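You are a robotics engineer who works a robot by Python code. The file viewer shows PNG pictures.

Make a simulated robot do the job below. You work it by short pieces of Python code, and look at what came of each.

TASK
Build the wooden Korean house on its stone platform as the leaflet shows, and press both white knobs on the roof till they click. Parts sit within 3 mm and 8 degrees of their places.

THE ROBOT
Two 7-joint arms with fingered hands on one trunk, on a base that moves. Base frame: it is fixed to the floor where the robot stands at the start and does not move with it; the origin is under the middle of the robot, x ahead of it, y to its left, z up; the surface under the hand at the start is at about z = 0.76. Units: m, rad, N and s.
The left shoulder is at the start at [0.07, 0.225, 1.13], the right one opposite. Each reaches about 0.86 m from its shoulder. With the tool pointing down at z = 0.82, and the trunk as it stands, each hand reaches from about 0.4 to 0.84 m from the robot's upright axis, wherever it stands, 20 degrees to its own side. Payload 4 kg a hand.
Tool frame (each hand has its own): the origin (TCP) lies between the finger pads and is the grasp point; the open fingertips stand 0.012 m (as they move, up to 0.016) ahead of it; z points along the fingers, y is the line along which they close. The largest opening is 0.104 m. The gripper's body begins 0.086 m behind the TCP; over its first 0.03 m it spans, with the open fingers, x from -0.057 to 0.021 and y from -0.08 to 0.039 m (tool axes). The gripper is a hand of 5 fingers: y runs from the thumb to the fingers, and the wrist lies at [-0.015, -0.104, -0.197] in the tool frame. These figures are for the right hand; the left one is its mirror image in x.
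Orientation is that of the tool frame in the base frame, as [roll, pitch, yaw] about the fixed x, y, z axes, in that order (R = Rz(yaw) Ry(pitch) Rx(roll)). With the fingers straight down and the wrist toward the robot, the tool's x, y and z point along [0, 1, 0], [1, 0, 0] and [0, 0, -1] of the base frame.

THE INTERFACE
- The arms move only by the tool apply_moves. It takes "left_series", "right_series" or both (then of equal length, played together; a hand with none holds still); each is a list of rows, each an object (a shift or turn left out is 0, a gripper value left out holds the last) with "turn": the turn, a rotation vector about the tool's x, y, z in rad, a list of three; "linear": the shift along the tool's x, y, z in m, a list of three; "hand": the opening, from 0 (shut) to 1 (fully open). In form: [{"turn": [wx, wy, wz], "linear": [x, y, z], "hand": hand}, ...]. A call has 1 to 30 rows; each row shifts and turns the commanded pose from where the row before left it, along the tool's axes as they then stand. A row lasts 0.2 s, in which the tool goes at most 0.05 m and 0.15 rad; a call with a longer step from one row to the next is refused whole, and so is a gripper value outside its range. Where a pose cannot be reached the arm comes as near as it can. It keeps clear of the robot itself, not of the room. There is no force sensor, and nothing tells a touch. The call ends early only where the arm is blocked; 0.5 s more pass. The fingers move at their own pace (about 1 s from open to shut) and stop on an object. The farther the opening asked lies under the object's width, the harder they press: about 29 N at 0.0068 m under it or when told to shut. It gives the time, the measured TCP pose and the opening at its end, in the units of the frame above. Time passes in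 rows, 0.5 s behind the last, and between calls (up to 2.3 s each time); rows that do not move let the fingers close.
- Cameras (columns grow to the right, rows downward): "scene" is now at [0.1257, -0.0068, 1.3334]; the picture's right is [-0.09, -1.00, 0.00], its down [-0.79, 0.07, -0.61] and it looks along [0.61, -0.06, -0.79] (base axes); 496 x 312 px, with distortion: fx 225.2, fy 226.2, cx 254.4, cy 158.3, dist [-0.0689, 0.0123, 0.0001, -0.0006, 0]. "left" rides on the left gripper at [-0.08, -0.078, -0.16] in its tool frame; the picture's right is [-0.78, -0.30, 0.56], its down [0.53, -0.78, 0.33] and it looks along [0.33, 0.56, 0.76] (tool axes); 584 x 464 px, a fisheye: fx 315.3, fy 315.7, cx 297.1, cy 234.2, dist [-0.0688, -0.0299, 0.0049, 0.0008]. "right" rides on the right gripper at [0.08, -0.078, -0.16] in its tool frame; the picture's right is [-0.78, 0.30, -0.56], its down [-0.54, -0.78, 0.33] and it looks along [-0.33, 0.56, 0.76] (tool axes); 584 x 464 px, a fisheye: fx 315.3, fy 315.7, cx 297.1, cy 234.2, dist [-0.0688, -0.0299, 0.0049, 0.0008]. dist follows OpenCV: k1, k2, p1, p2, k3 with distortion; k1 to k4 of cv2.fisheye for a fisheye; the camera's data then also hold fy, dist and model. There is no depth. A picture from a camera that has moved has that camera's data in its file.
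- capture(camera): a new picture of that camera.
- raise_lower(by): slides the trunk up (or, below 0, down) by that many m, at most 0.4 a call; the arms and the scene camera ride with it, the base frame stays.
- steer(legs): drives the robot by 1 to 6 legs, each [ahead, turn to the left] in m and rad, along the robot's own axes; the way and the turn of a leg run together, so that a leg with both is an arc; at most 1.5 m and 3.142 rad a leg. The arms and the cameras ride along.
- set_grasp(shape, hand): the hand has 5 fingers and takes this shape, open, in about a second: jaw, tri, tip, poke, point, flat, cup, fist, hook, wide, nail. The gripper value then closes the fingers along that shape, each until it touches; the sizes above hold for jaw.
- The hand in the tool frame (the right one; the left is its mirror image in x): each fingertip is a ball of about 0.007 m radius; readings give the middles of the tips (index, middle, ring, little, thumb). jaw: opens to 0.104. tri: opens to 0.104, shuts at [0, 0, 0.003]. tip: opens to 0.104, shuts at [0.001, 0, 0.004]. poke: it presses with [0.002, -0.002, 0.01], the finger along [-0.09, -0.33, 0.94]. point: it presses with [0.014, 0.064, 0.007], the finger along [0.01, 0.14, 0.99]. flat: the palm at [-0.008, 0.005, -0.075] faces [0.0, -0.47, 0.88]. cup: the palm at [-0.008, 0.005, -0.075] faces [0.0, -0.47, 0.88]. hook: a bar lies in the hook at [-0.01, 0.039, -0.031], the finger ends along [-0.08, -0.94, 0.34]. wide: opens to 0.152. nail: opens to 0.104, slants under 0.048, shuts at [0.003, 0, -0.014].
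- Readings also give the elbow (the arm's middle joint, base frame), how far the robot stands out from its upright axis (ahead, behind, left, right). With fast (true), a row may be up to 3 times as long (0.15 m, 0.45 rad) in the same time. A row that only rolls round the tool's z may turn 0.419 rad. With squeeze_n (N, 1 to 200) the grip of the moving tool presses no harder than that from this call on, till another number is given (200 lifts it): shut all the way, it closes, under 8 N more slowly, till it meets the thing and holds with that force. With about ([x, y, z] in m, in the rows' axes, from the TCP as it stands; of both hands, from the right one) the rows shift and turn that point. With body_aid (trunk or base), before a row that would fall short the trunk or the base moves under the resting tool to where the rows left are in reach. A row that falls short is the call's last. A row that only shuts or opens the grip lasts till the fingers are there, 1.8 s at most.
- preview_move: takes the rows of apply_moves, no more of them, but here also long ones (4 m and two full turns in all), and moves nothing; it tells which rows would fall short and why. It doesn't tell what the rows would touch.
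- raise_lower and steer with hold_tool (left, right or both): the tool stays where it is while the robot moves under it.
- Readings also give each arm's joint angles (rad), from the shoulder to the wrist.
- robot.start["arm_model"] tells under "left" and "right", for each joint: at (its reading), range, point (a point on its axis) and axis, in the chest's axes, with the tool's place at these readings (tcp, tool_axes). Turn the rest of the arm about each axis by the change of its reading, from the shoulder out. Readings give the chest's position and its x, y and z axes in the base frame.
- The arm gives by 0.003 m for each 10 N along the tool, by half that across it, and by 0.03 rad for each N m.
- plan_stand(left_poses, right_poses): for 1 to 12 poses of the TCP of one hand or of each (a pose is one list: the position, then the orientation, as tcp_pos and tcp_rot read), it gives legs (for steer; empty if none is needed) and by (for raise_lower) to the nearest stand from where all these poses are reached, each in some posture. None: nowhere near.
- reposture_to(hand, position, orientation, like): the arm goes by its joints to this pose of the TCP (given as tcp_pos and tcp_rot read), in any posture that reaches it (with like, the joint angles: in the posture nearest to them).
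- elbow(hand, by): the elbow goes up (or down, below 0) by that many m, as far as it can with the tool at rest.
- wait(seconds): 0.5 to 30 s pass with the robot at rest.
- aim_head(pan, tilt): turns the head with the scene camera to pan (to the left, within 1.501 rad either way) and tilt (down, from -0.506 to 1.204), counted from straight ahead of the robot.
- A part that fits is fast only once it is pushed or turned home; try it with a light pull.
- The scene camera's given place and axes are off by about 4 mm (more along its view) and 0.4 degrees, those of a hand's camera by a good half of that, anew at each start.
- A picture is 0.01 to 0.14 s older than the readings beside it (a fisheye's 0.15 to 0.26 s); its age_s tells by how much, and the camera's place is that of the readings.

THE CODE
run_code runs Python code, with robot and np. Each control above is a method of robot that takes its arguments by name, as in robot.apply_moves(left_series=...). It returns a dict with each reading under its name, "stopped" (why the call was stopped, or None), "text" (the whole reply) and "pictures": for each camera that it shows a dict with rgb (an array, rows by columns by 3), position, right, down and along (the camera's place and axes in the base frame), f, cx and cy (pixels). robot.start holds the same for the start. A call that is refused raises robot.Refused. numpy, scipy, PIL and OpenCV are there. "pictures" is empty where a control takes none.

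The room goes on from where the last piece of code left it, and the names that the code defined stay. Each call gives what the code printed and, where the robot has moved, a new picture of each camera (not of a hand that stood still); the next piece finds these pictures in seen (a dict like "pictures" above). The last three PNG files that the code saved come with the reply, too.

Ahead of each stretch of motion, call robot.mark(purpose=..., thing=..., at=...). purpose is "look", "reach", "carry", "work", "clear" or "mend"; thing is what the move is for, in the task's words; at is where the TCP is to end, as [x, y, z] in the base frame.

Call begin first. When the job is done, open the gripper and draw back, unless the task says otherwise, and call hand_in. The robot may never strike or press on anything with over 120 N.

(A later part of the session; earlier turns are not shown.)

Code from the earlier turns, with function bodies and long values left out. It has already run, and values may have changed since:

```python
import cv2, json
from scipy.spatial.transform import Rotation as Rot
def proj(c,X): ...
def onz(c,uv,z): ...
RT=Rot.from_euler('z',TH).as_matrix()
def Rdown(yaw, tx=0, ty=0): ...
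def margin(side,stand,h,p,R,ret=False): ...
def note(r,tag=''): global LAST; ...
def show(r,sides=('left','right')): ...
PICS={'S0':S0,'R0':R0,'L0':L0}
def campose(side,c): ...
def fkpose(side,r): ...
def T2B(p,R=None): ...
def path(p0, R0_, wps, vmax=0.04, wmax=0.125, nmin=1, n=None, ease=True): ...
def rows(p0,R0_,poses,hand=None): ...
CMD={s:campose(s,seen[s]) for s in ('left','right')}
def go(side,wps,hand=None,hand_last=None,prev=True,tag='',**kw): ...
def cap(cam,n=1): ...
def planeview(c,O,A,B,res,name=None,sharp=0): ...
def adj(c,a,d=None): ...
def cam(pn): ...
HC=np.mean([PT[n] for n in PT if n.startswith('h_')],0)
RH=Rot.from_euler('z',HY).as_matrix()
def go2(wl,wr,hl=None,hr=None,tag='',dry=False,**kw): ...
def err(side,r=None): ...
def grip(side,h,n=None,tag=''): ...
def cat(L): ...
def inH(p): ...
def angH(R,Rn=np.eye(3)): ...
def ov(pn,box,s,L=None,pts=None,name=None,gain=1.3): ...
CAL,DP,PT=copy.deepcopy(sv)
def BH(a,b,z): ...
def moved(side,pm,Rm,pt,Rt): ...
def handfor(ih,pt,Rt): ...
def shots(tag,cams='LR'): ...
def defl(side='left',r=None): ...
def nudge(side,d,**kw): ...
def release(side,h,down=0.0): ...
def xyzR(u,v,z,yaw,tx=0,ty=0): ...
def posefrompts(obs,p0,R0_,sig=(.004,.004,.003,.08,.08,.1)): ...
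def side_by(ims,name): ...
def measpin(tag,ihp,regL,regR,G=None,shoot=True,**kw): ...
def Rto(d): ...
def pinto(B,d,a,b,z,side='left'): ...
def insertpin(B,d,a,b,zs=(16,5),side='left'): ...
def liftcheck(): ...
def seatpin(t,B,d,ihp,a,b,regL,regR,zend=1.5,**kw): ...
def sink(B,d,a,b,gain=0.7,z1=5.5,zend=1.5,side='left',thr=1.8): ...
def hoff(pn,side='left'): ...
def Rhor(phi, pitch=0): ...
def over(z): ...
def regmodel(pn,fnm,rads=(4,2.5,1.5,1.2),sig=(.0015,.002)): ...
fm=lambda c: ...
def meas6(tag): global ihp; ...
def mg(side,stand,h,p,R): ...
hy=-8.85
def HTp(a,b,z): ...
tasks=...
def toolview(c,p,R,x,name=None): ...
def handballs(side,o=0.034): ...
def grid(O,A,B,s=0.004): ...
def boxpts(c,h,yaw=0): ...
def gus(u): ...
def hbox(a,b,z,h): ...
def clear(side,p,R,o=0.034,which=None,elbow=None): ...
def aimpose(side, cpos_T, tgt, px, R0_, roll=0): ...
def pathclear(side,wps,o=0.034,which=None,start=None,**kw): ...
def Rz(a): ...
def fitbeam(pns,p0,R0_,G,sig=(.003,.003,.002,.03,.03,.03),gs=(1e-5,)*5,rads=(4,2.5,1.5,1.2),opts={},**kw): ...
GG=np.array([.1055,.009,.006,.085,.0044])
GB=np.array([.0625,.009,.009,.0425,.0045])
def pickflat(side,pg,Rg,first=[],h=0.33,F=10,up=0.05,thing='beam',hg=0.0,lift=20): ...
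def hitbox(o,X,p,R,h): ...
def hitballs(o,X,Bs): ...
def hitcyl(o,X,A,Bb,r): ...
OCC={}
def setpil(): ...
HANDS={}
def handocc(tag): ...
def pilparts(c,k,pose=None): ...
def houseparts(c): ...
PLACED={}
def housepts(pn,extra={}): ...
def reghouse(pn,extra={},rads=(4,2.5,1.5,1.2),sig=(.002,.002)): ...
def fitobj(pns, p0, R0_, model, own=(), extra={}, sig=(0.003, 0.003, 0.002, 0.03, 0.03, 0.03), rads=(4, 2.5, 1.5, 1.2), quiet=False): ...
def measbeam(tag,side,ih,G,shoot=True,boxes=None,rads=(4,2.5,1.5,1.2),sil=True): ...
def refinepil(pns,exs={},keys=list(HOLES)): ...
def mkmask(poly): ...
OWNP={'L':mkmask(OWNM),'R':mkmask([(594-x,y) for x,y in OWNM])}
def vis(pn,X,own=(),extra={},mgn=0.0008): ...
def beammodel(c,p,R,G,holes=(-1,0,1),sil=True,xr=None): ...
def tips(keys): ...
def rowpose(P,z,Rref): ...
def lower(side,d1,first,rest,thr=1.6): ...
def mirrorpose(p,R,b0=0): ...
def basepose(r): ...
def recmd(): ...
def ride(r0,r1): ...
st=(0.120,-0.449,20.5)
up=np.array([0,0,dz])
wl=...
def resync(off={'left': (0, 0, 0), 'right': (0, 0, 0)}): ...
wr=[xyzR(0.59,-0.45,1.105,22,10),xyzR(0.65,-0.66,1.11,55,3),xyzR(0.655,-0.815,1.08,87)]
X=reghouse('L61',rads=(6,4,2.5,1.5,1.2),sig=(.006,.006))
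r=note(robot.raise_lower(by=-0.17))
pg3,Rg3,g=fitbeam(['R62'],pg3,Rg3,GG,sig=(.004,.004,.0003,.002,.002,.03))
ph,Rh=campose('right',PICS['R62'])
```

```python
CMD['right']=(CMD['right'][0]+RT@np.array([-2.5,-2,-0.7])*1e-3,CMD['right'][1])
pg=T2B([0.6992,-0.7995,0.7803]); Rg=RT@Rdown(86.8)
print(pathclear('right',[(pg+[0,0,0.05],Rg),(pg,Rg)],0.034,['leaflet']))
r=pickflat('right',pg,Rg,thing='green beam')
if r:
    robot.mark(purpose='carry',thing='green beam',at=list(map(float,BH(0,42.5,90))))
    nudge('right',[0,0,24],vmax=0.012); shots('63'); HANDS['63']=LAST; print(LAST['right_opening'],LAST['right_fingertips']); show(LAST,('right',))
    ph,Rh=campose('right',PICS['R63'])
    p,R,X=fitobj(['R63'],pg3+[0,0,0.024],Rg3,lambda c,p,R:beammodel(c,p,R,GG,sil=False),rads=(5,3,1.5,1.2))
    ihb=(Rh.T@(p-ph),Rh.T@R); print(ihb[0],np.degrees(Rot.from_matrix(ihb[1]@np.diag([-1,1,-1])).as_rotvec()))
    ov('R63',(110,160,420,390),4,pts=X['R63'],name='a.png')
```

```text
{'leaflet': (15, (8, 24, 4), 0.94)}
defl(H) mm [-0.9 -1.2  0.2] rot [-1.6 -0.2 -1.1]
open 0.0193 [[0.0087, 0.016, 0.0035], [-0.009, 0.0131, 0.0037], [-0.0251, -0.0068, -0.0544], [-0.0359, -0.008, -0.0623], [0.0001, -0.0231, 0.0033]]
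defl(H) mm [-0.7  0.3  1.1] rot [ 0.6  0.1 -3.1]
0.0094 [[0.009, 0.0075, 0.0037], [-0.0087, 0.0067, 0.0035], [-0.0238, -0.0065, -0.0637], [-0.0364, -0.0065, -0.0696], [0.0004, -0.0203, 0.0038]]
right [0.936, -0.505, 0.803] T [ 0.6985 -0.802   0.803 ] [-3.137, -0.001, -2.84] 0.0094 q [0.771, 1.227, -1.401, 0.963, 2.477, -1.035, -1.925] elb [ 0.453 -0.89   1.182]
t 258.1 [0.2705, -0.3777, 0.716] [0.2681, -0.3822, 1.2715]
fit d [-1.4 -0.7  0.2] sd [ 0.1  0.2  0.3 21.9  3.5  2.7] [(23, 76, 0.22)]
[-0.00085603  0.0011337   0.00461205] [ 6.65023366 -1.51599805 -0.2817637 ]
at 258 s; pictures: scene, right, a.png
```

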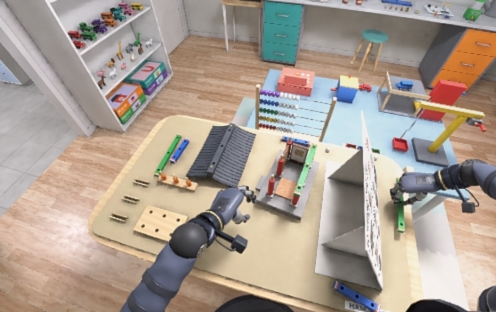

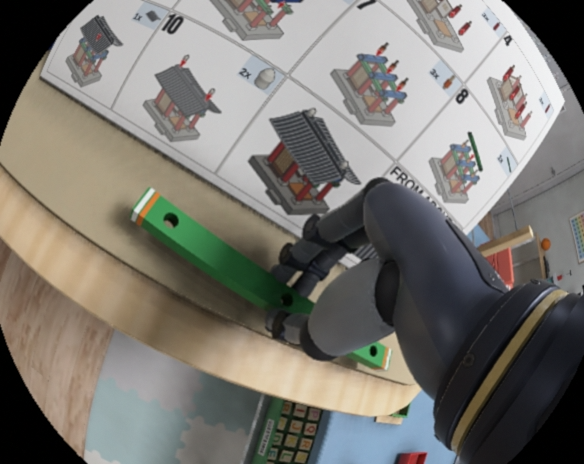

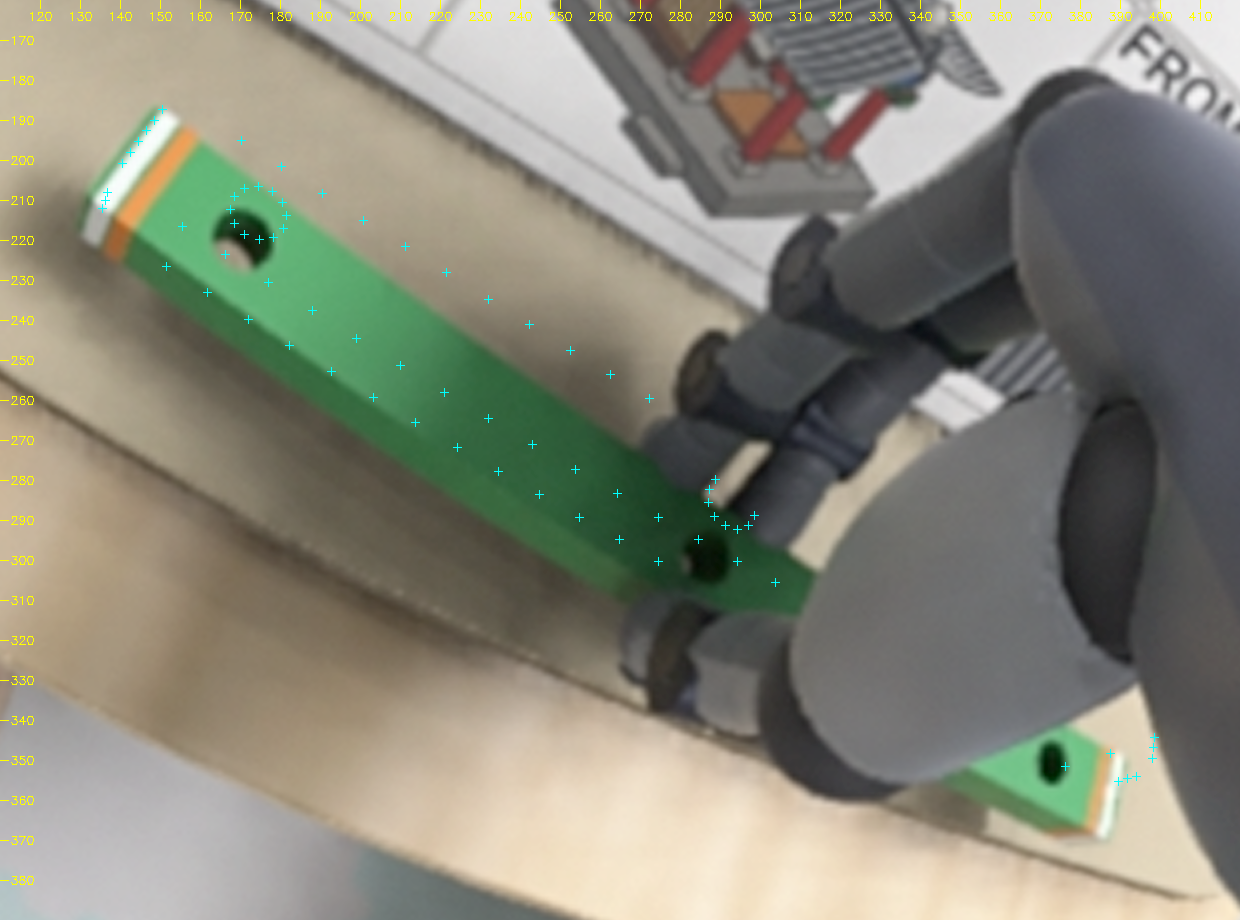

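```python
obs=[('R63',(170.7,219.7),(-85,0,6)),('R63',(286,299.5),(0,0,6)),('R63',(372.7,350.5),(85,0,6))]
p,R=posefrompts(obs,ph+Rh@np.array([0,-0.0066,0.005]),Rg3,sig=(.004,.002,.002,.02,.05,.1))
p,R,X=fitobj(['R63'],p,R,lambda c,p,R:beammodel(c,p,R,GG,sil=False),rads=(2.5,2,1.5,1.2))
ihb=(Rh.T@(p-ph),Rh.T@R); print(ihb[0],np.degrees(Rot.from_matrix(ihb[1]@np.diag([-1,1,-1])).as_rotvec()))
ov('R63',(110,160,420,390),3,pts=X['R63'],name='b.png')
TF=tips(['nl','ml','fl']); pt,Rt=rowpose(TF,122,R)
tp,tR=handfor(ihb,pt,Rt)
wp=[xyzR(0.69,-0.80,0.90,86),xyzR(0.675,-0.76,1.02,84),xyzR(0.67,-0.67,1.085,83),xyzR(0.67,-0.53,1.085,82),(tp+[0,0,0.075]+RH@np.array([0,-0.02,0]),tR),(tp+[0,0,0.025],tR),(tp,tR)]
print(pathclear('right',wp,0.016,['house','leaflet','greens']))
ps=path(*CMD['right'],wp); print(len(ps),robot.preview_move(right_series=rows(*CMD['right'],ps))['text'])
for q,Q in ps[::3]:
    m=margin('right',st,1.271,RT.T@q,RT.T@Q,True); print(np.round(RT.T@q,3),m if m==-1 else (round(m[0],2),np.round(m[1],2),np.round(m[2],2)))
```

```text
pts res [-0.2  0.1  0.4 -0.4 -0.1  0.2]
fit d [ 0.1 -0.3  0.1] sd [0.1 0.1 0.2 8.4 2.2 1.3] [(74, 94, 0.12)]
[-0.00076906 -0.00785437  0.00681792] [2.49641051 1.20791186 1.95018817]
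{'leaflet': (39, (8, 15, 4), 0.0), 'house': (11, (0, -15, 3), 0.99), 'greens': (27, (0, -15, 3), 0.99)}
19 every row is in reach
right fingertips at the last pose, as now bent (base frame): [[0.776, -0.102, 0.93], [0.794, -0.099, 0.93], [0.811, -0.112, 0.998], [0.823, -0.109, 1.003], [0.792, -0.128, 0.93]]
[ 0.697 -0.801  0.828] (np.float64(0.7), array([ 0.3 ,  1.19, -0.58,  1.05,  2.07, -1.19, -1.74]), array([ 0.42, -0.9 ,  1.15]))
[ 0.685 -0.792  0.946] (np.float64(0.76), array([-0.12,  1.39, -0.05,  1.39,  2.08, -1.25, -1.48]), array([ 0.39, -0.93,  1.21]))
[ 0.672 -0.736  1.049] (np.float64(0.7), array([ 1.53,  1.62, -1.61,  1.67,  2.16, -1.21, -1.19]), array([ 0.38, -0.94,  1.27]))
[ 0.668 -0.627  1.085] (np.float64(0.66), array([ 1.75,  1.48, -1.73,  1.85,  2.05, -1.11, -0.82]), array([ 0.43, -0.92,  1.28]))
[ 0.673 -0.508  1.082] (np.float64(0.63), array([ 1.83,  1.2 , -1.86,  1.88,  1.95, -0.91, -0.52]), array([ 0.5 , -0.87,  1.3 ]))
[ 0.693 -0.407  1.025] (np.float64(0.78), array([ 1.49,  0.92, -1.62,  1.73,  1.72, -0.81, -0.38]), array([ 0.55, -0.8 ,  1.25]))
[ 0.698 -0.377  0.937] (np.float64(0.92), array([ 1.28,  0.8 , -1.58,  1.59,  1.6 , -0.7 , -0.42]), array([ 0.56, -0.76,  1.2 ]))
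at 258 s; pictures: scene, b.png
```

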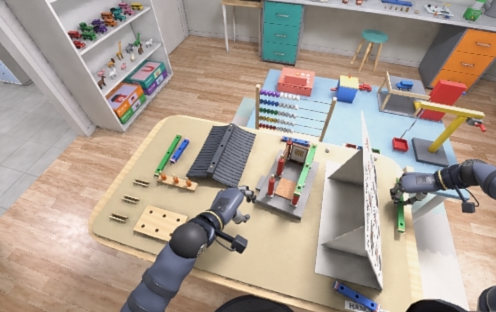

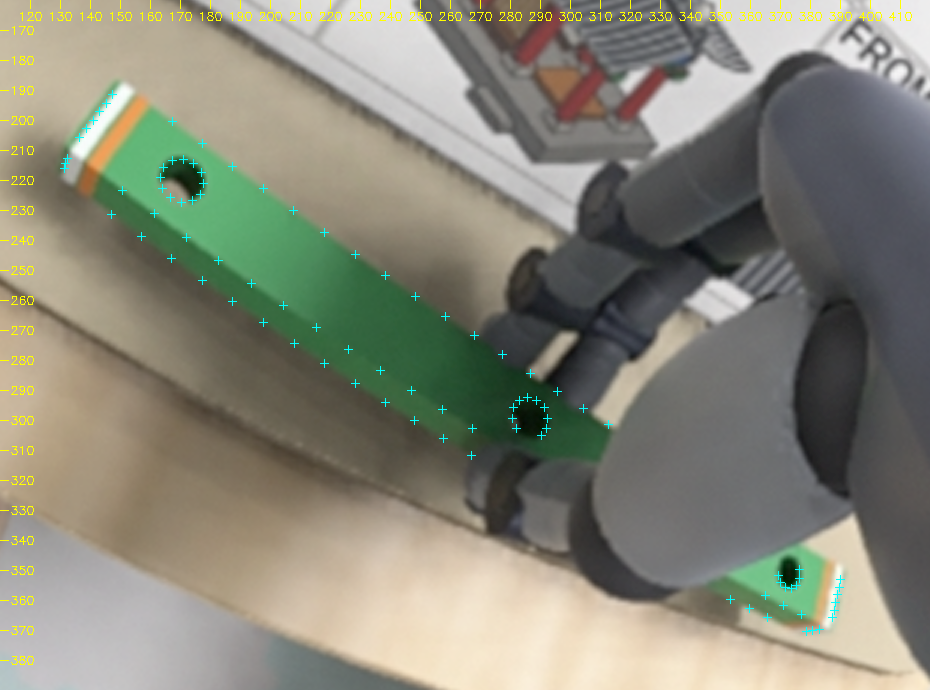

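```python
def armclear(side,r=None,dz=0,which=['leaflet']):
    r=r or LAST; p,R=fkpose(side,r); return clear(side,RT.T@p+[0,0,dz],RT.T@R,r[side+'_opening'],which,elbow=RT.T@np.array(r[side+'_elbow'])+[0,0,dz])
r=go('right',wp[:5],vmax=0.04); show(r,('right',)); ac=armclear('right',dz=-0.105); print(ac)
if not ac or ac['leaflet'][0]>25:
    r=go('right',wp[5:],vmax=0.03); show(r,('right',)); print(armclear('right'))
    p,R,ihb=measbeam('64','right',ihb,GG,sil=False,rads=(3,2,1.2,1.2)); print('pegs',[inH(t).tolist() for t in TF])
```

```text
right [0.791, -0.1256, 1.0085] T [ 0.6962 -0.3959  1.0085] [3.101, 0.021, -2.903] 0.0077 q [1.19, 0.848, -1.257, 1.679, 1.545, -0.965, -0.379] elb [ 0.547 -0.784  1.194]
t 262.0 [0.2705, -0.3777, 0.716] [0.2673, -0.3822, 1.2738]
{'leaflet': (19, 'arm')}
at 262 s; pictures: scene, right
```

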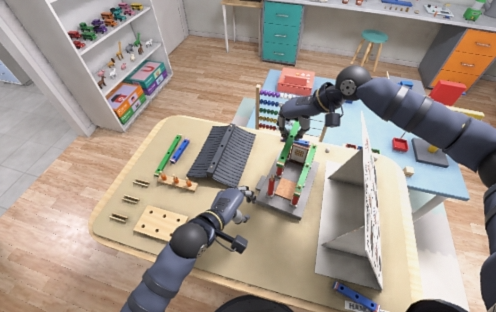

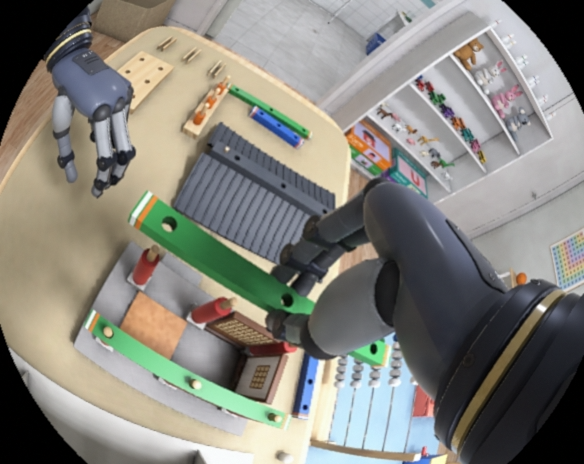

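```python
print(LAST['right_fingertips'])
r=go('right',wp[5:],vmax=0.025); show(r,('right',)); print(armclear('right'),armclear('right',dz=-0.035),r['right_fingertips'])
p,R,ihb=measbeam('64','right',ihb,GG,sil=False,rads=(3,2,1.2,1.2)); print('pegs',[inH(t).tolist() for t in TF]); print(ihb[0])
```

```text
[[0.0086, 0.0066, 0.0038], [-0.0082, 0.0072, 0.0044], [-0.025, -0.0038, -0.0658], [-0.037, -0.0055, -0.0706], [-0.001, -0.021, 0.0033]]
right [0.7867, -0.1057, 0.9351] T [ 0.6992 -0.3757  0.9351] [3.098, 0.019, -2.904] 0.008 q [1.101, 0.766, -1.323, 1.567, 1.491, -0.834, -0.435] elb [ 0.549 -0.761  1.163]
t 263.4 [0.2705, -0.3777, 0.716] [0.2681, -0.3817, 1.2702]
{} {'leaflet': (29, 'arm')} [[0.0086, 0.0066, 0.0038], [-0.0099, 0.006, 0.004], [-0.025, -0.0038, -0.0658], [-0.037, -0.0055, -0.0706], [0.0001, -0.0209, 0.0024]]
defl(H) mm [ 0.8  0.2 -2.8] rot [ 0.3  2.8 -3.2]
L64 reg [-0.35  0.86  1.11 -2.41  4.45 -3.65] sd [0.23 0.25 0.31 0.86 0.95 0.65] [(245, 272, 0.21)]
R64 reg [-0.67  0.21 -0.39  3.69  0.4   1.02] sd [0.22 0.19 0.16 0.86 0.91 0.49] [(205, 215, 0.19)]
fit d [ 0.8  0.5 -1.3] sd [0.1 0.1 0.1 7.2 1.  0.7] [(79, 88, 0.32), (78, 93, 0.19)]
centre [  1.1  43.4 117.7] hole bottoms [[-83.9, 43.9, 111.6], [86.1, 43.5, 111.8]] roll 2.4 hoff [-0.2  0.5 -3.1]
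pegs [[-84.5, 42.2, 107.0], [0.2, 42.5, 107.0], [85.7, 42.6, 107.0]]
[-0.00160245 -0.00744593  0.0081087 ]
at 264 s; pictures: scene, right, a.png
```

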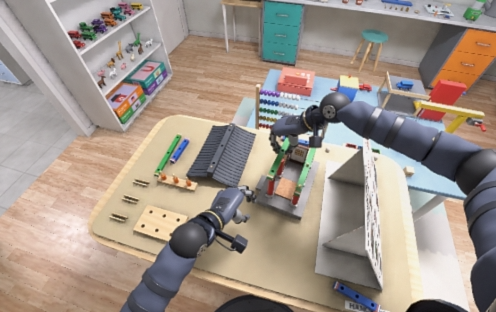

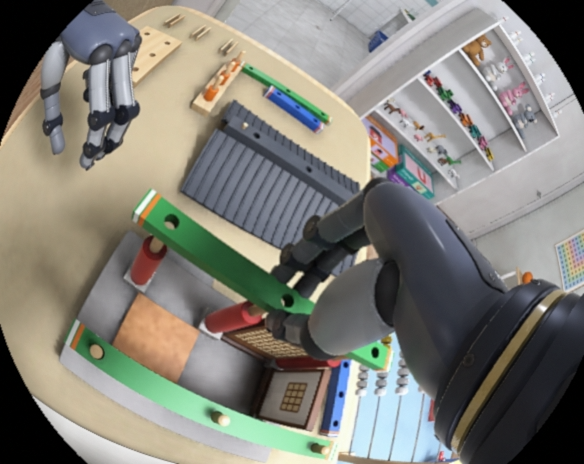

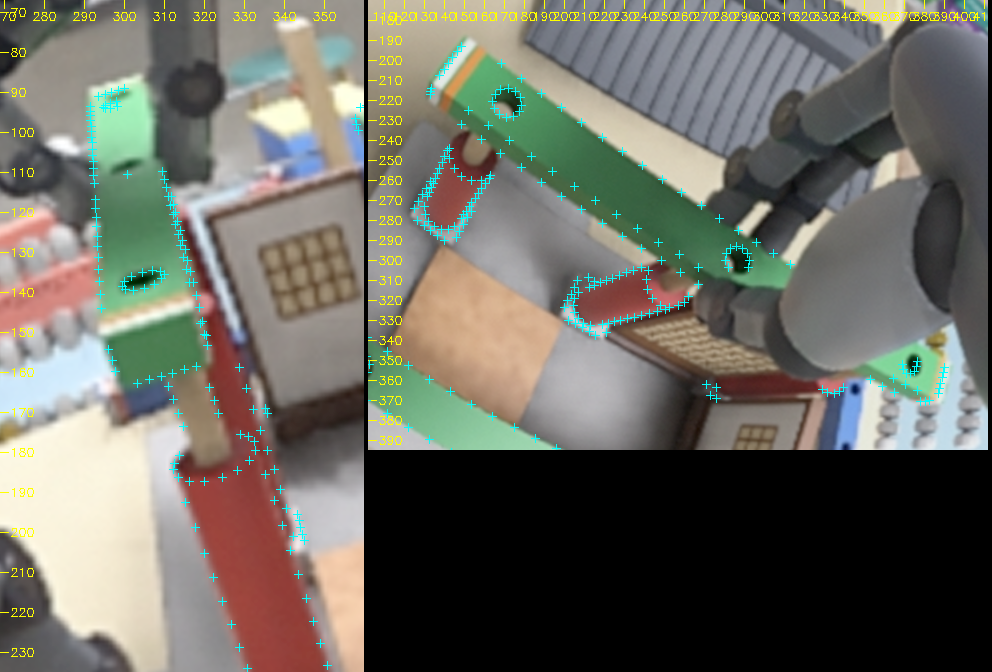

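```python
def holeerr(p,R,G,P):
    H=np.array([p+R@np.array([k*G[3],0,-G[2]]) for k in (-1,1)]); 
    if np.linalg.norm(H[0]-P[0])>np.linalg.norm(H[1]-P[0]): H=H[::-1]
    e=(P[[0,-1]]-H)@RH*1e3; print('to go',np.round(e,1).tolist()); return e
pt,Rt=rowpose(TF,117,R)
r=go('right',[moved('right',p,R,p+(pt-p)*0.85,Rt)],vmax=0.002,wmax=0.02,prev=False)
p,R,ihb=measbeam('65','right',ihb,GG,sil=False,rads=(2.5,1.5,1.2,1.2)); e=holeerr(p,R,GG,TF)
if np.abs(e[:,:2]).max()<1.2:
    ok=lower('right',e[:,:2].mean(0)*0.7,-e[:,2].max()+6.5,0); print(ok)
    p,R,ihb2=measbeam('66','right',ihb,GG,sil=False,rads=(3,2,1.2,1.2))
```

```text
defl(H) mm [ 0.8  0.4 -2.8] rot [-0.3 -2.  -7.7]
L65 reg [-0.3   0.74  0.97 -2.05  4.12 -3.33] sd [0.23 0.25 0.31 0.87 0.95 0.64] [(253, 271, 0.21)]
R65 reg [-2.31 -0.   -0.74  3.82 -0.01  1.2 ] sd [0.22 0.17 0.17 0.78 0.91 0.48] [(211, 221, 0.19)]
fit d [ 0.2 -0.2  0.1] sd [0.1 0.1 0.1 7.  1.  0.7] [(84, 90, 0.33), (77, 92, 0.18)]
centre [  0.5  42.9 115.8] hole bottoms [[-84.4, 42.8, 109.5], [85.6, 43.2, 110.2]] roll 1.0 hoff [-0.4  0.9 -4.4]
to go [[-0.1, -0.6, -2.5], [0.1, -0.6, -3.2]]
defl(H) mm [ 1.2 -0.3 -3.4] rot [-0.3 -2.  -7.7]
True
defl(H) mm [ 1.1 -0.2 -3.2] rot [-0.3 -2.  -7.7]
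L66 reg [-0.34  0.72  1.04 -2.32  4.41 -3.34] sd [0.24 0.26 0.32 0.92 0.96 0.65] [(249, 265, 0.22)]
R66 reg [-0.07 -0.95 -1.07  1.1  -0.37  2.16] sd [0.2  0.16 0.16 0.76 0.89 0.45] [(209, 217, 0.19)]
fit d [ 0.   0.  -0.1] sd [0.1 0.1 0.1 7.  1.  0.7] [(78, 87, 0.31), (80, 92, 0.16)]
centre [  1.   42.1 107. ] hole bottoms [[-84.0, 41.6, 100.4], [86.0, 42.8, 101.6]] roll 0.8 hoff [ 0.   0.5 -4.1]
at 267 s; pictures: scene, right, a.png
```

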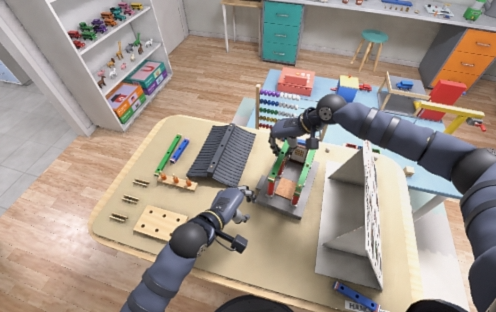

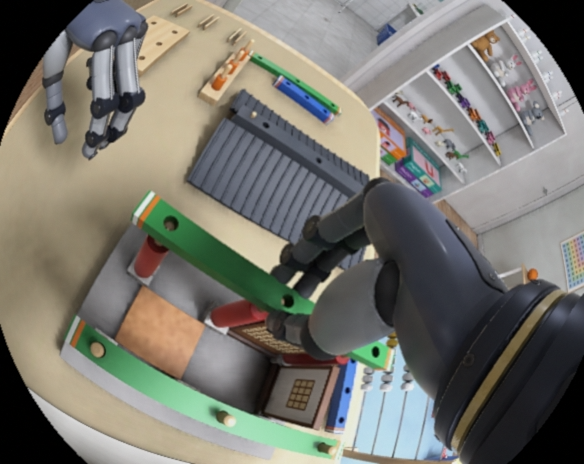

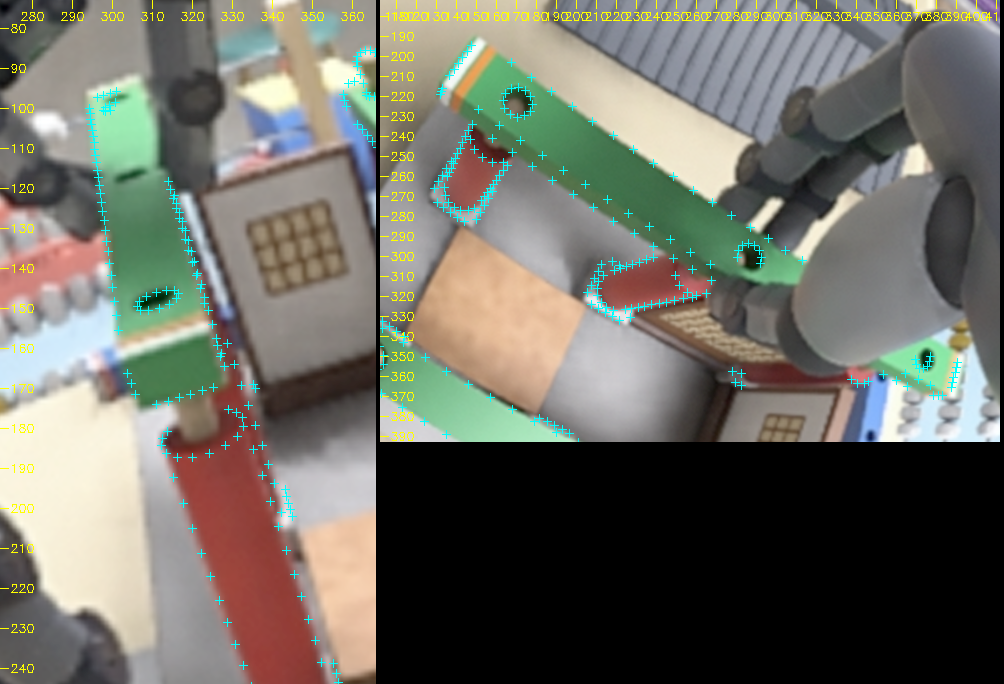

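```python
nudge('right',[-0.4,0.1,-21.2],vmax=0.006); df=defl('right')
p,R,ihb2=measbeam('67','right',ihb,GG,sil=False,rads=(3,2,1.2,1.2)); print(armclear('right'))
# next: blue beam at the near right corner
print(clear('right',[0.377,-0.666,0.782],Rdown(-15),0.034,['leaflet']))
for hd in (20.5,5,-10,-28):
    for h in (1.27,1.33):
        print(hd,h,[mg(tasks[k][0],(0.12,-0.449,hd),h,*tasks[k][1:]) for k in ('b3','bnearR','obsL','obsR','b2')])
```

```text
defl(H) mm [ 0.2 -1.1 -4. ] rot [-0.3 -2.  -7.7]
defl(H) mm [ 0.2 -1.1 -4. ] rot [-0.3 -2.  -7.7]
L67 reg [-0.94  1.2   1.48 -3.27  4.7  -4.15] sd [0.25 0.27 0.32 0.9  0.97 0.65] [(252, 275, 0.26)]
R67 reg [-0.47 -0.24 -0.86  1.13 -0.64  0.65] sd [0.15 0.14 0.15 0.71 0.75 0.45] [(200, 224, 0.2)]
fit d [ 0.2 -0.2  0.8] sd [0.1 0.1 0.1 7.6 1.1 0.8] [(74, 76, 0.4), (60, 71, 0.11)]
centre [ 0.7 41.8 86.2] hole bottoms [[-84.3, 40.4, 79.7], [85.7, 43.3, 80.8]] roll 0.3 hoff [-0.1  0.3 -4.6]
{'leaflet': (42, 'arm')}
{'leaflet': (7, (-9, 31, -82))}
20.5 1.27 [0.19, 0.42, 0.42, 0.22, -1.0]
20.5 1.33 [0.41, 0.49, 0.6, 0.42, -1.0]
5 1.27 [0.21, 0.53, 0.27, 0.33, -1.0]
5 1.33 [0.43, 0.57, 0.46, 0.51, -1.0]
-10 1.27 [0.28, 0.41, 0.17, 0.44, -1.0]
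-10 1.33 [0.49, 0.41, 0.36, 0.62, -1.0]
-28 1.27 [0.41, 0.07, 0.1, 0.54, 0.32]
-28 1.33 [0.6, 0.07, 0.31, 0.55, -1.0]
at 269 s; pictures: scene, right, a.png
```

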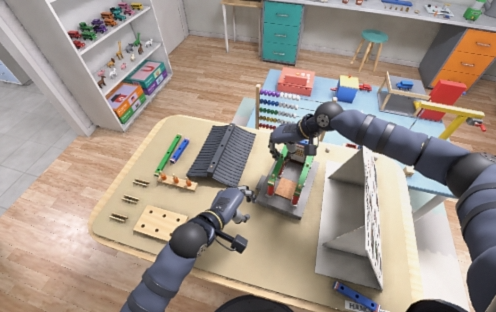

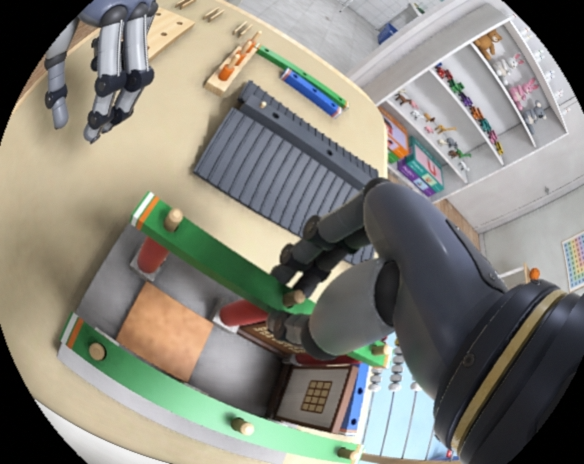

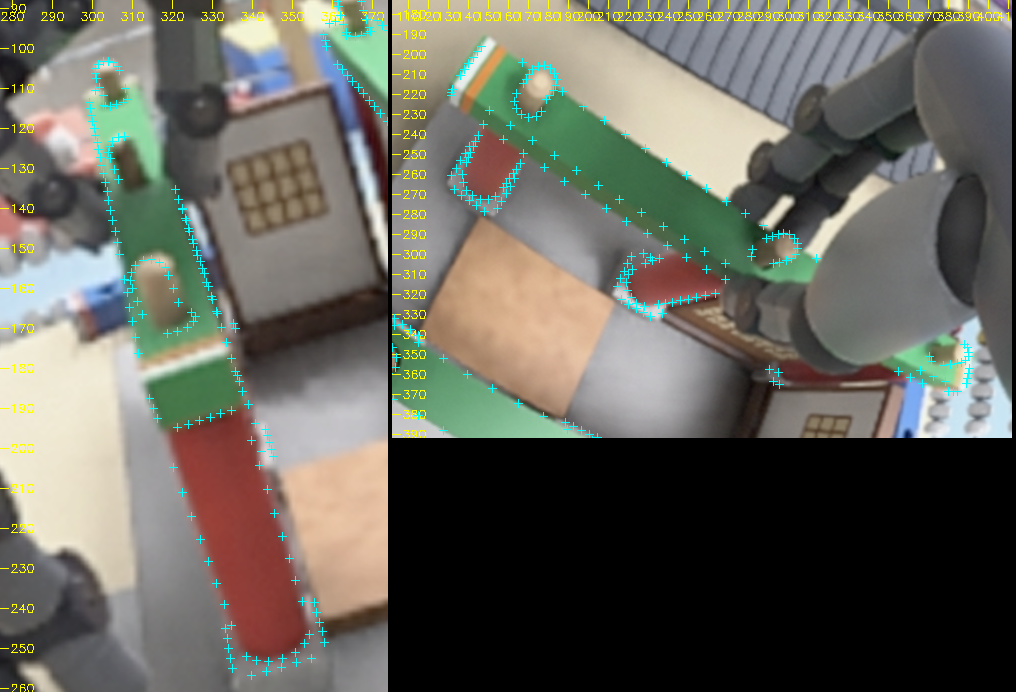

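```python
PLACED['gf']=(BH(0.5,42.3,86),RH@Rz(0.2),GG); OCC['gf']=('box',)+PLACED['gf'][:2]+(GG[:3],)
robot.mark(purpose='clear',thing='green beam',at=list(map(float,CMD['right'][0]+[0,0,0.065])))
release('right',0.33)
r=note(robot.raise_lower(by=0.065,hold_tool='left')); CMD['right']=(CMD['right'][0]+[0,0,0.065],CMD['right'][1])
shots('68'); HANDS['68']=LAST; err('left'); err('right')
for pn in ('L68','R68'): reghouse(pn)
refinepil(['L68','R68'])
for k in ('gb','gf'):
    p,R,X=fitobj(['L68','R68'],*PLACED[k][:2],lambda c,p,R:beammodel(c,p,R,GG,holes=(),sil=False),own=(k,),rads=(2,1.5,1.2,1.2),sig=(.001,.001,.001,.01,.01,.01)); print(k,inH(p),angH(R))
side_by([ov('L68',(280,80,450,270),5,pts=housepts('L68')[0]),ov('R68',(80,200,400,464),3,pts=housepts('R68')[0])],'a.png')
```

```text
left read-cmd mm [1.4 0.7 0.5] fk-cmd [1.3 2.2 2. ] rot mrad [ 0.5 -0.  -3.1] open 0.0322
right read-cmd mm [ 0.9 -1.6 -4.8] fk-cmd [ 1.   0.3 -3. ] rot mrad [-0.6 -1.9 -7.7] open 0.0329
L68 reg [-0.34  1.13  1.2  -3.26  5.61 -4.14] sd [0.18 0.22 0.27 0.73 0.8  0.54] [(359, 379, 0.27)]
R68 reg [-0.62  1.13  0.03  2.48  2.21 -0.41] sd [0.23 0.22 0.16 0.86 0.87 0.5 ] [(268, 279, 0.21)]
[(210, 223, 0.21), (147, 150, 0.18)]
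nr foot [-85.5 -43. ] tip [-84.9 -42.9] sd [0.2 0.2 3.1 2.3]
nl foot [-84.7  42.2] tip [-84.4  42.4] sd [0.1 0.1 2.2 2. ]
mr foot [ -0.3 -42.7] tip [  0.6 -43. ] sd [0.3 0.2 3.6 2.4]
ml foot [-0. 42.] tip [ 0.5 42.3] sd [0.2 0.2 2.7 2.3]
fr foot [ 85.3 -42.9] tip [ 85.4 -42.7] sd [0.4 0.4 4.9 4.1]
fl foot [85.2 42.8] tip [85.6 42.2] sd [0.4 0.3 8.9 4.1]
fit d [ 0.5  0.  -0.2] sd [0.1 0.1 0.1 6.9 1.2 0.7] [(81, 87, 0.07), (63, 64, 0.09)]
gb [  0.8 -42.7  85.8] [-0.51 -0.3   0.13]
fit d [ 0.3  0.  -0.4] sd [0.1 0.1 0.2 6.3 1.6 0.8] [(92, 95, 0.3), (60, 69, 0.07)]
gf [ 0.8 42.3 85.6] [ 0.07 -0.23  0.43]
at 272 s; pictures: scene, right, a.png
```

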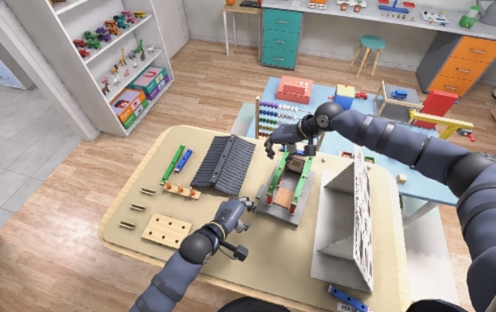

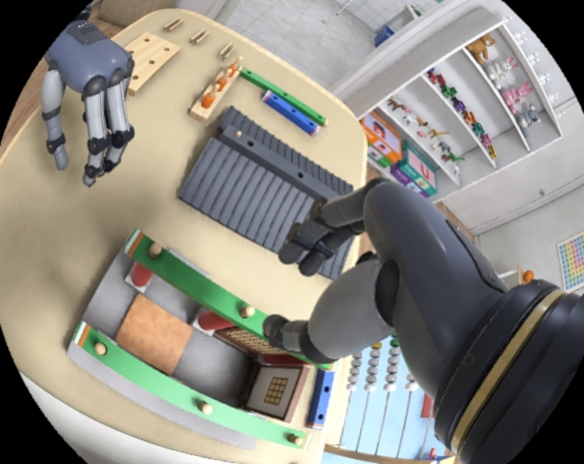

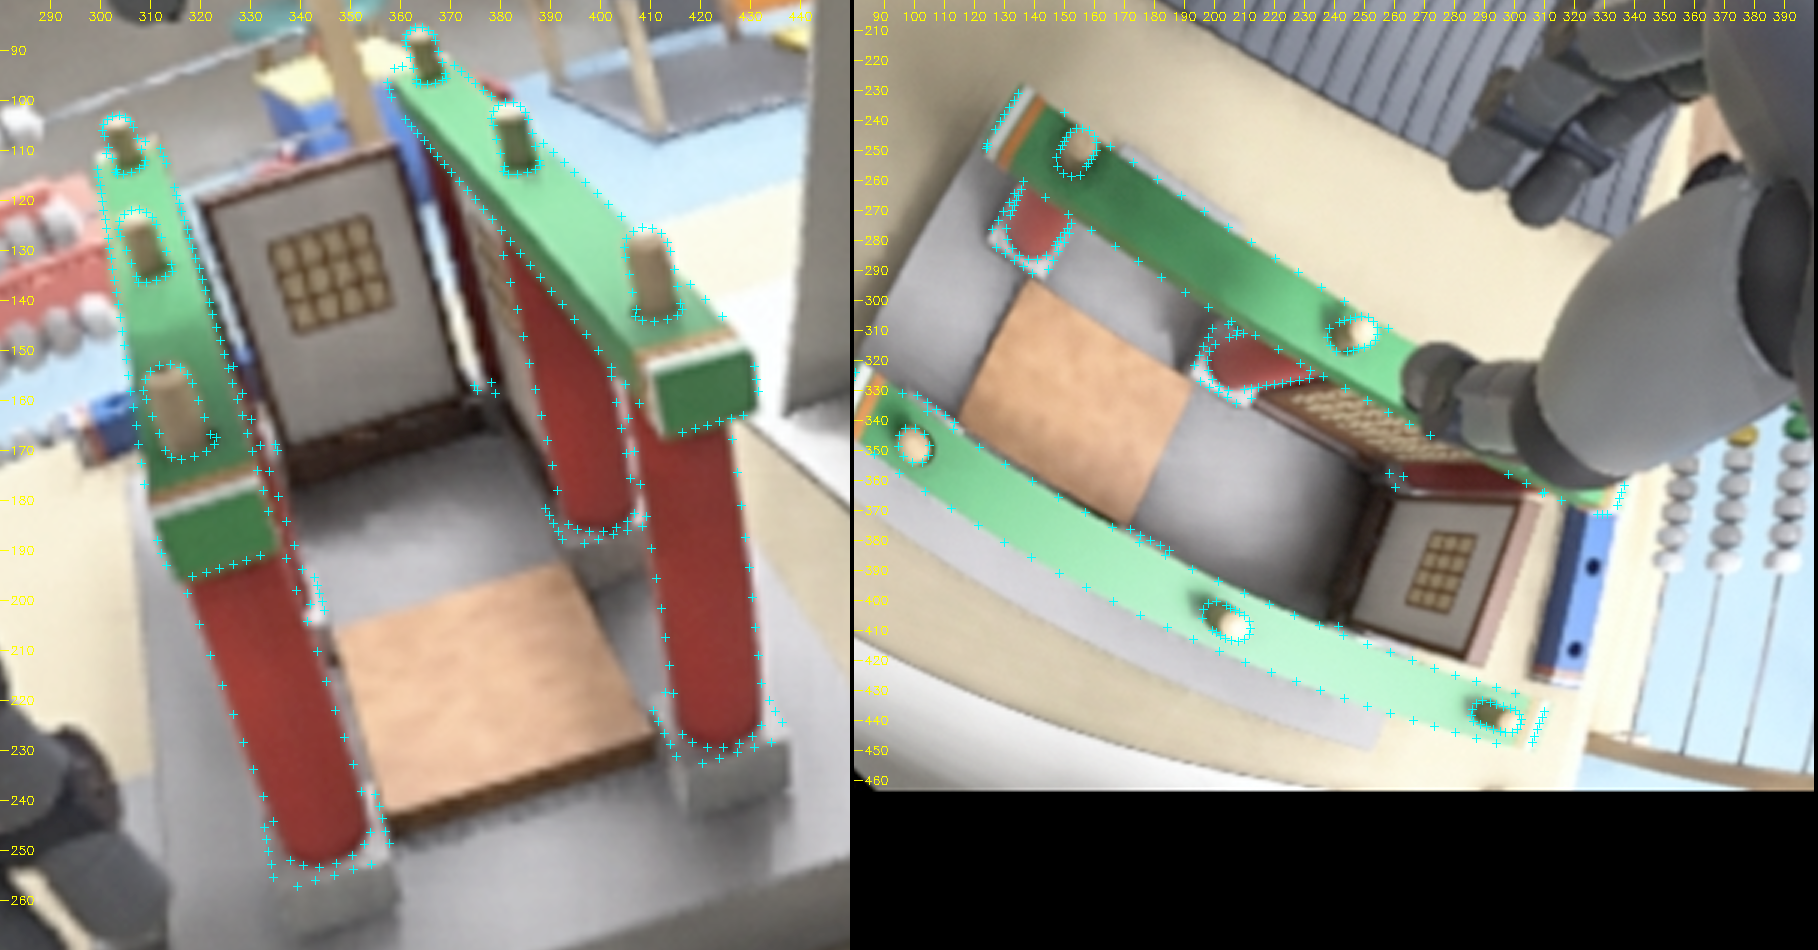

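```python
PLACED['gb']=(BH(0.7,-42.7,85.8),RH@Rz(0.1),GG); PLACED['gf']=(BH(0.7,42.3,85.8),RH@Rz(0.1),GG)
for k in ('gb','gf'): OCC[k]=('box',)+PLACED[k][:2]+(GG[:3],)
CMD['right']=(CMD['right'][0]+RT@np.array([0,0,-2.5])*1e-3,CMD['right'][1])
robot.mark(purpose='reach',thing='blue cross beam',at=list(map(float,T2B([0.379,-0.66,0.783]))))
wp=[xyzR(0.63,-0.42,0.99,55),xyzR(0.555,-0.475,0.99,20)]
print(pathclear('right',wp,0.034,['leaflet','house']))
r=go('right',wp)
if r:
    print(armclear('right'))
    r=note(robot.steer(legs=[[0,float(np.radians(-30))]],hold_tool='both')); show(r); print(armclear('right')); err('left'); err('right')
    st=tuple(np.r_[(RT.T@np.r_[r['robot x, y, heading'][:2],0])[:2],np.degrees(r['robot x, y, heading'][2])-20.6]); print(st)
```

```text
{'house': (47, (0, -24, 3), 0.0)}
{}
left [0.5929, -0.1277, 0.8787] T [ 0.5101 -0.3281  0.8787] [2.771, 0.338, 1.829] 0.0322 q [-0.639, 0.236, -0.101, 2.124, -0.028, -0.415, 0.572] elb [ 0.064 -0.136  1.069]
right [0.6877, -0.2496, 0.9885] T [ 0.5559 -0.4756  0.9885] [-3.136, 0.005, 2.279] 0.0329 q [0.927, 0.354, -1.408, 1.984, 0.438, -1.388, 1.021] elb [ 0.38  -0.821  1.149]
t 279.8 [0.2655, -0.3851, 0.189] [0.2679, -0.3808, 1.3369]
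{}
left read-cmd mm [1.  1.2 0.1] fk-cmd [0.4 2.4 1.6] rot mrad [-5.2  2.4 -4.8] open 0.0322
right read-cmd mm [ 0.9 -0.6 -1.5] fk-cmd [ 0.6 -0.2 -0.4] rot mrad [-6.6  3.5 -0.4] open 0.0329
(np.float64(0.11302958793804678), np.float64(-0.453890484864527), np.float64(-9.771097672027443))
at 280 s; pictures: scene, right
```

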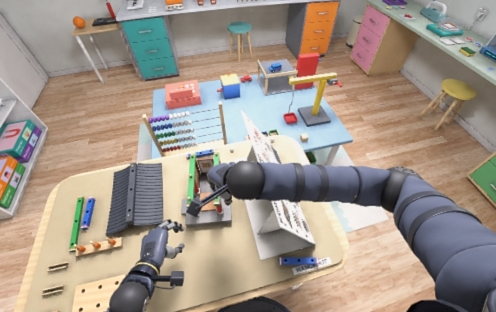

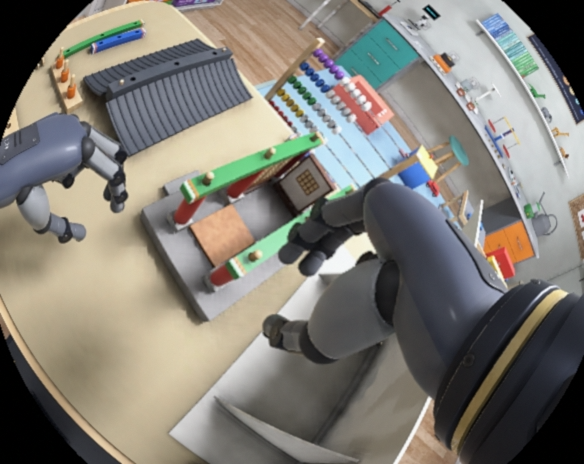

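```python
Rg=RT@Rdown(-15,10)
wp=[xyzR(0.46,-0.49,0.975,5,3),xyzR(0.375,-0.53,0.92,-8,7),(T2B([0.355,-0.61,0.875]),Rg),(T2B([0.364,-0.655,0.85]),Rg)]
print(pathclear('right',wp,0.034,['leaflet','house']),pathclear('right',[(T2B([0.3785,-0.661,0.783]),Rg)],0.034,['leaflet'],start=wp[-1]))
r=go('right',wp,vmax=0.035)
if r:
    show(r,('right',)); print(armclear('right')); shots('69'); HANDS['69']=LAST; defl('right')
    pb3,Rb3,X=fitobj(['R69'],T2B([0.3773,-0.6661,0.7771]),RT@Rz(74.6),lambda c,p,R:beammodel(c,p,R,GB,sil=False),sig=(.004,.004,.0003,.002,.002,.03),rads=(6,4,2,1.2)); print(RT.T@pb3,angH(Rb3)[2]+hy)
    ov('R69',(130,180,400,400),4,pts=X['R69'],name='a.png')
```

```text
{'leaflet': (16, (-9, 40, -33), 0.97)} {'leaflet': (11, (8, 24, 4), 0.88)}
PREVIEW right hand would fall short: row 6 (row 6: the arm would meet the robot's body; short by 0.016 m and 0.035 rad; another posture of the arm reaches the last pose; with body_aid the robot looks for a place from which the rows are in reach)
right fingertips at the last pose, as now bent (base frame): [[0.595, -0.476, 0.85], [0.598, -0.493, 0.851], [0.557, -0.513, 0.904], [0.556, -0.524, 0.91], [0.547, -0.489, 0.843]]
at 280 s; pictures: scene
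```

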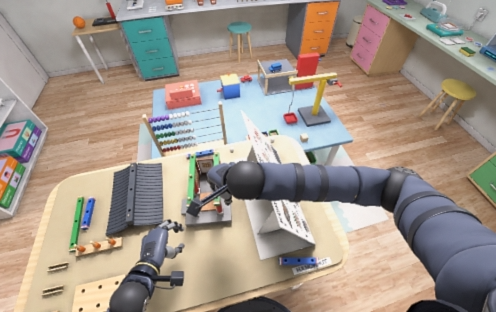

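```python
best=None
for z1,u2,v2,z2,tx in [(0.91,0.385,-0.545,0.865,5),(0.90,0.38,-0.55,0.85,5),(0.90,0.375,-0.56,0.84,8),(0.92,0.385,-0.56,0.88,3)]:
    wp=[xyzR(0.49,-0.485,0.965,5,2),xyzR(0.43,-0.505,z1,-3,3),xyzR(u2,v2,z2,-10,tx),(T2B([0.364,-0.615,0.842]),Rg),(T2B([0.368,-0.655,0.835]),Rg)]
    ps=path(*CMD['right'],wp,vmax=0.035); t=robot.preview_move(right_series=rows(*CMD['right'],ps))['text'].split('\n')[0]; pc=pathclear('right',wp,0.034,['leaflet','house']); print(t[:150],pc)
    if 'every row' in t and (best is None or pc['leaflet'][0]>best[0]): best=(pc['leaflet'][0],wp)
print(best and best[0])
```

```text
every row is in reach {'leaflet': (16, (-9, 40, -33), 0.97)}
every row is in reach {'leaflet': (16, (-9, 40, -33), 0.97)}
every row is in reach {'leaflet': (16, (-9, 40, -33), 0.97)}
every row is in reach {'leaflet': (16, (-9, 40, -33), 0.97)}
16
at 280 s; pictures: scene
```

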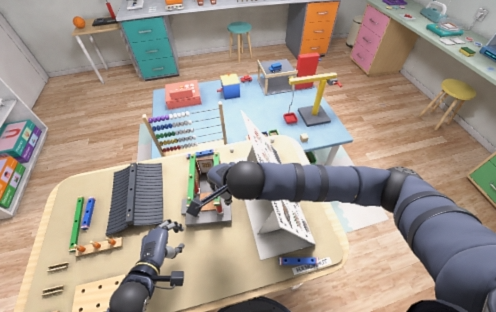

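```python
wp=best[1][:3]+[(T2B([0.360,-0.615,0.845]),Rg),(T2B([0.364,-0.655,0.84]),Rg)]
print(pathclear('right',wp[:3],0.034,['leaflet','house']),pathclear('right',wp,0.034,['leaflet','house']))
r=go('right',wp,vmax=0.033)
if r:
    show(r,('right',)); print(armclear('right')); shots('69'); HANDS['69']=LAST; defl('right')
    pb3,Rb3,X=fitobj(['R69'],T2B([0.3773,-0.6661,0.7771]),RT@Rz(74.6),lambda c,p,R:beammodel(c,p,R,GB,sil=False),sig=(.004,.004,.0003,.002,.002,.03),rads=(6,4,2,1.2)); print(RT.T@pb3,angH(Rb3)[2]+hy)
    ov('R69',(130,180,400,400),4,pts=X['R69'],name='a.png')
```

```text
{'leaflet': (36, (-46, 31, -82), 0.96)} {'leaflet': (18, (-9, 40, -33), 0.97)}
right [0.5691, -0.4864, 0.8396] T [ 0.3616 -0.6555  0.8396] [2.972, 0.006, 1.669] 0.0329 q [0.44, 0.824, -1.829, 2.176, -0.539, -1.531, 1.901] elb [ 0.204 -0.929  1.12 ]
t 282.7 [0.2655, -0.3851, 0.189] [0.2677, -0.3806, 1.3369]
{'leaflet': (20, (-9, 39, -33))}
defl(H) mm [-1.9 -0.8  0.2] rot [-6.3  6.6  2.4]
fit d [ 0.   0.4 -1.1] sd [0.2 0.1 0.3 2.  1.9 2.4] [(76, 89, 0.11)]
[ 0.37738605 -0.66566348  0.7760248 ] 74.53
at 283 s; pictures: scene, right, a.png
```

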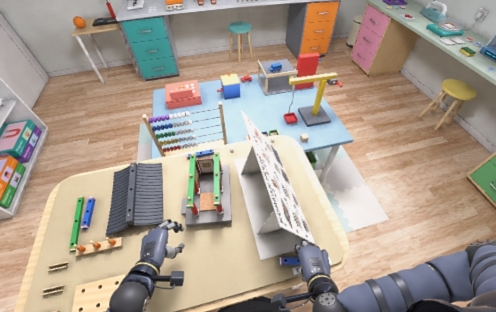

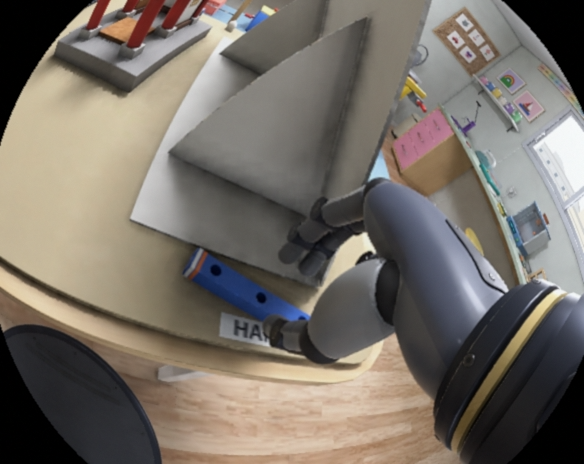

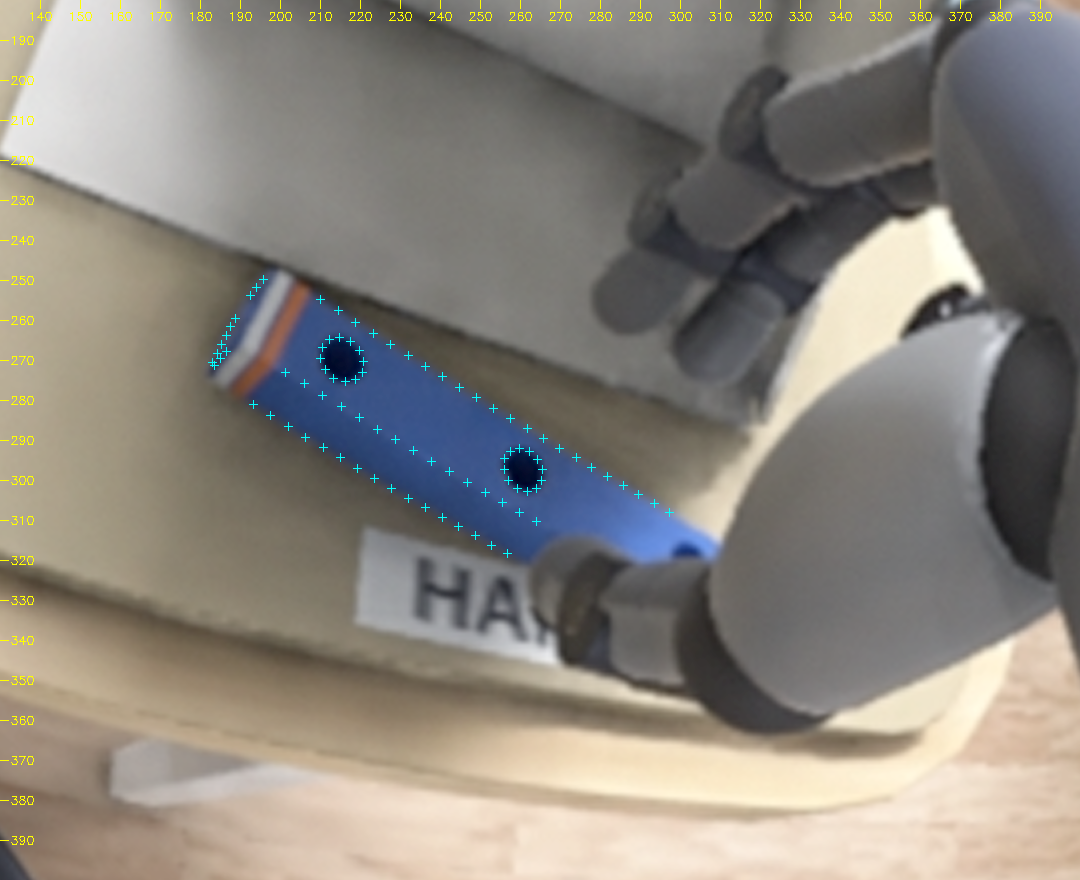

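```python
pg=T2B([0.3788,-0.6632,0.7835]); Rg=RT@Rdown(-15.4,10)
ps=path(*CMD['right'],[(pg-Rg[:,2]*0.02,Rg)],vmax=0.02)+[(pg-Rg[:,2]*0.007,Rg),(pg,Rg)]
r=note(robot.apply_moves(right_series=rows(*CMD['right'],ps))); CMD['right']=ps[-1]; df=defl('right')
if df[2]<2 and not r['stopped']:
    grip('right',0.05,10); defl('right')
    robot.mark(purpose='carry',thing='blue cross beam',at=list(map(float,BH(-85,0,105))))
    go('right',[(pg-Rg[:,2]*0.024,Rg)],vmax=0.012,prev=False); shots('70'); HANDS['70']=LAST; print(LAST['right_opening'],LAST['right_fingertips'])
    ph,Rh=campose('right',PICS['R70']); ft=np.array(LAST['right_fingertips']); yc=(ft[0,1]+ft[1,1])/4+ft[4,1]/2
    p,R,X=fitobj(['R70'],ph+Rh@np.array([-0.002,yc,0.006]),Rb3,lambda c,p,R:beammodel(c,p,R,GB,sil=False),rads=(6,4,2,1.2),sig=(.003,.003,.002,.1,.04,.04))
    ihb=(Rh.T@(p-ph),Rh.T@R); print(ihb[0],np.degrees(Rot.from_matrix(ihb[1]@np.diag([1,-1,-1])).as_rotvec()))
    ov('R70',(150,180,400,380),5,pts=X['R70'],name='a.png')
```

```text
defl(H) mm [-1.  -1.8  1.5] rot [-2.3  6.2  1.4]
open 0.0143 [[0.0088, 0.0129, 0.0041], [-0.0097, 0.0128, 0.0041], [-0.0245, -0.007, -0.0613], [-0.0357, -0.0069, -0.0658], [-0.0002, -0.0161, 0.0029]]
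defl(H) mm [ 0.1 -2.3  0.1] rot [-6.4  5.7  1.4]
0.0139 [[0.0088, 0.0129, 0.0041], [-0.0097, 0.0128, 0.0041], [-0.0247, -0.0044, -0.065], [-0.0368, -0.006, -0.07], [-0.0002, -0.0161, 0.0029]]
fit d [ 0.5 -3.  -2.7] sd [0.3 0.1 0.4 8.9 7.5 5.6] [(60, 71, 0.23)]
[-0.00487952 -0.0013083   0.00885702] [ 8.37312219 -4.3475098   2.32112615]
at 288 s; pictures: scene, right, a.png
```

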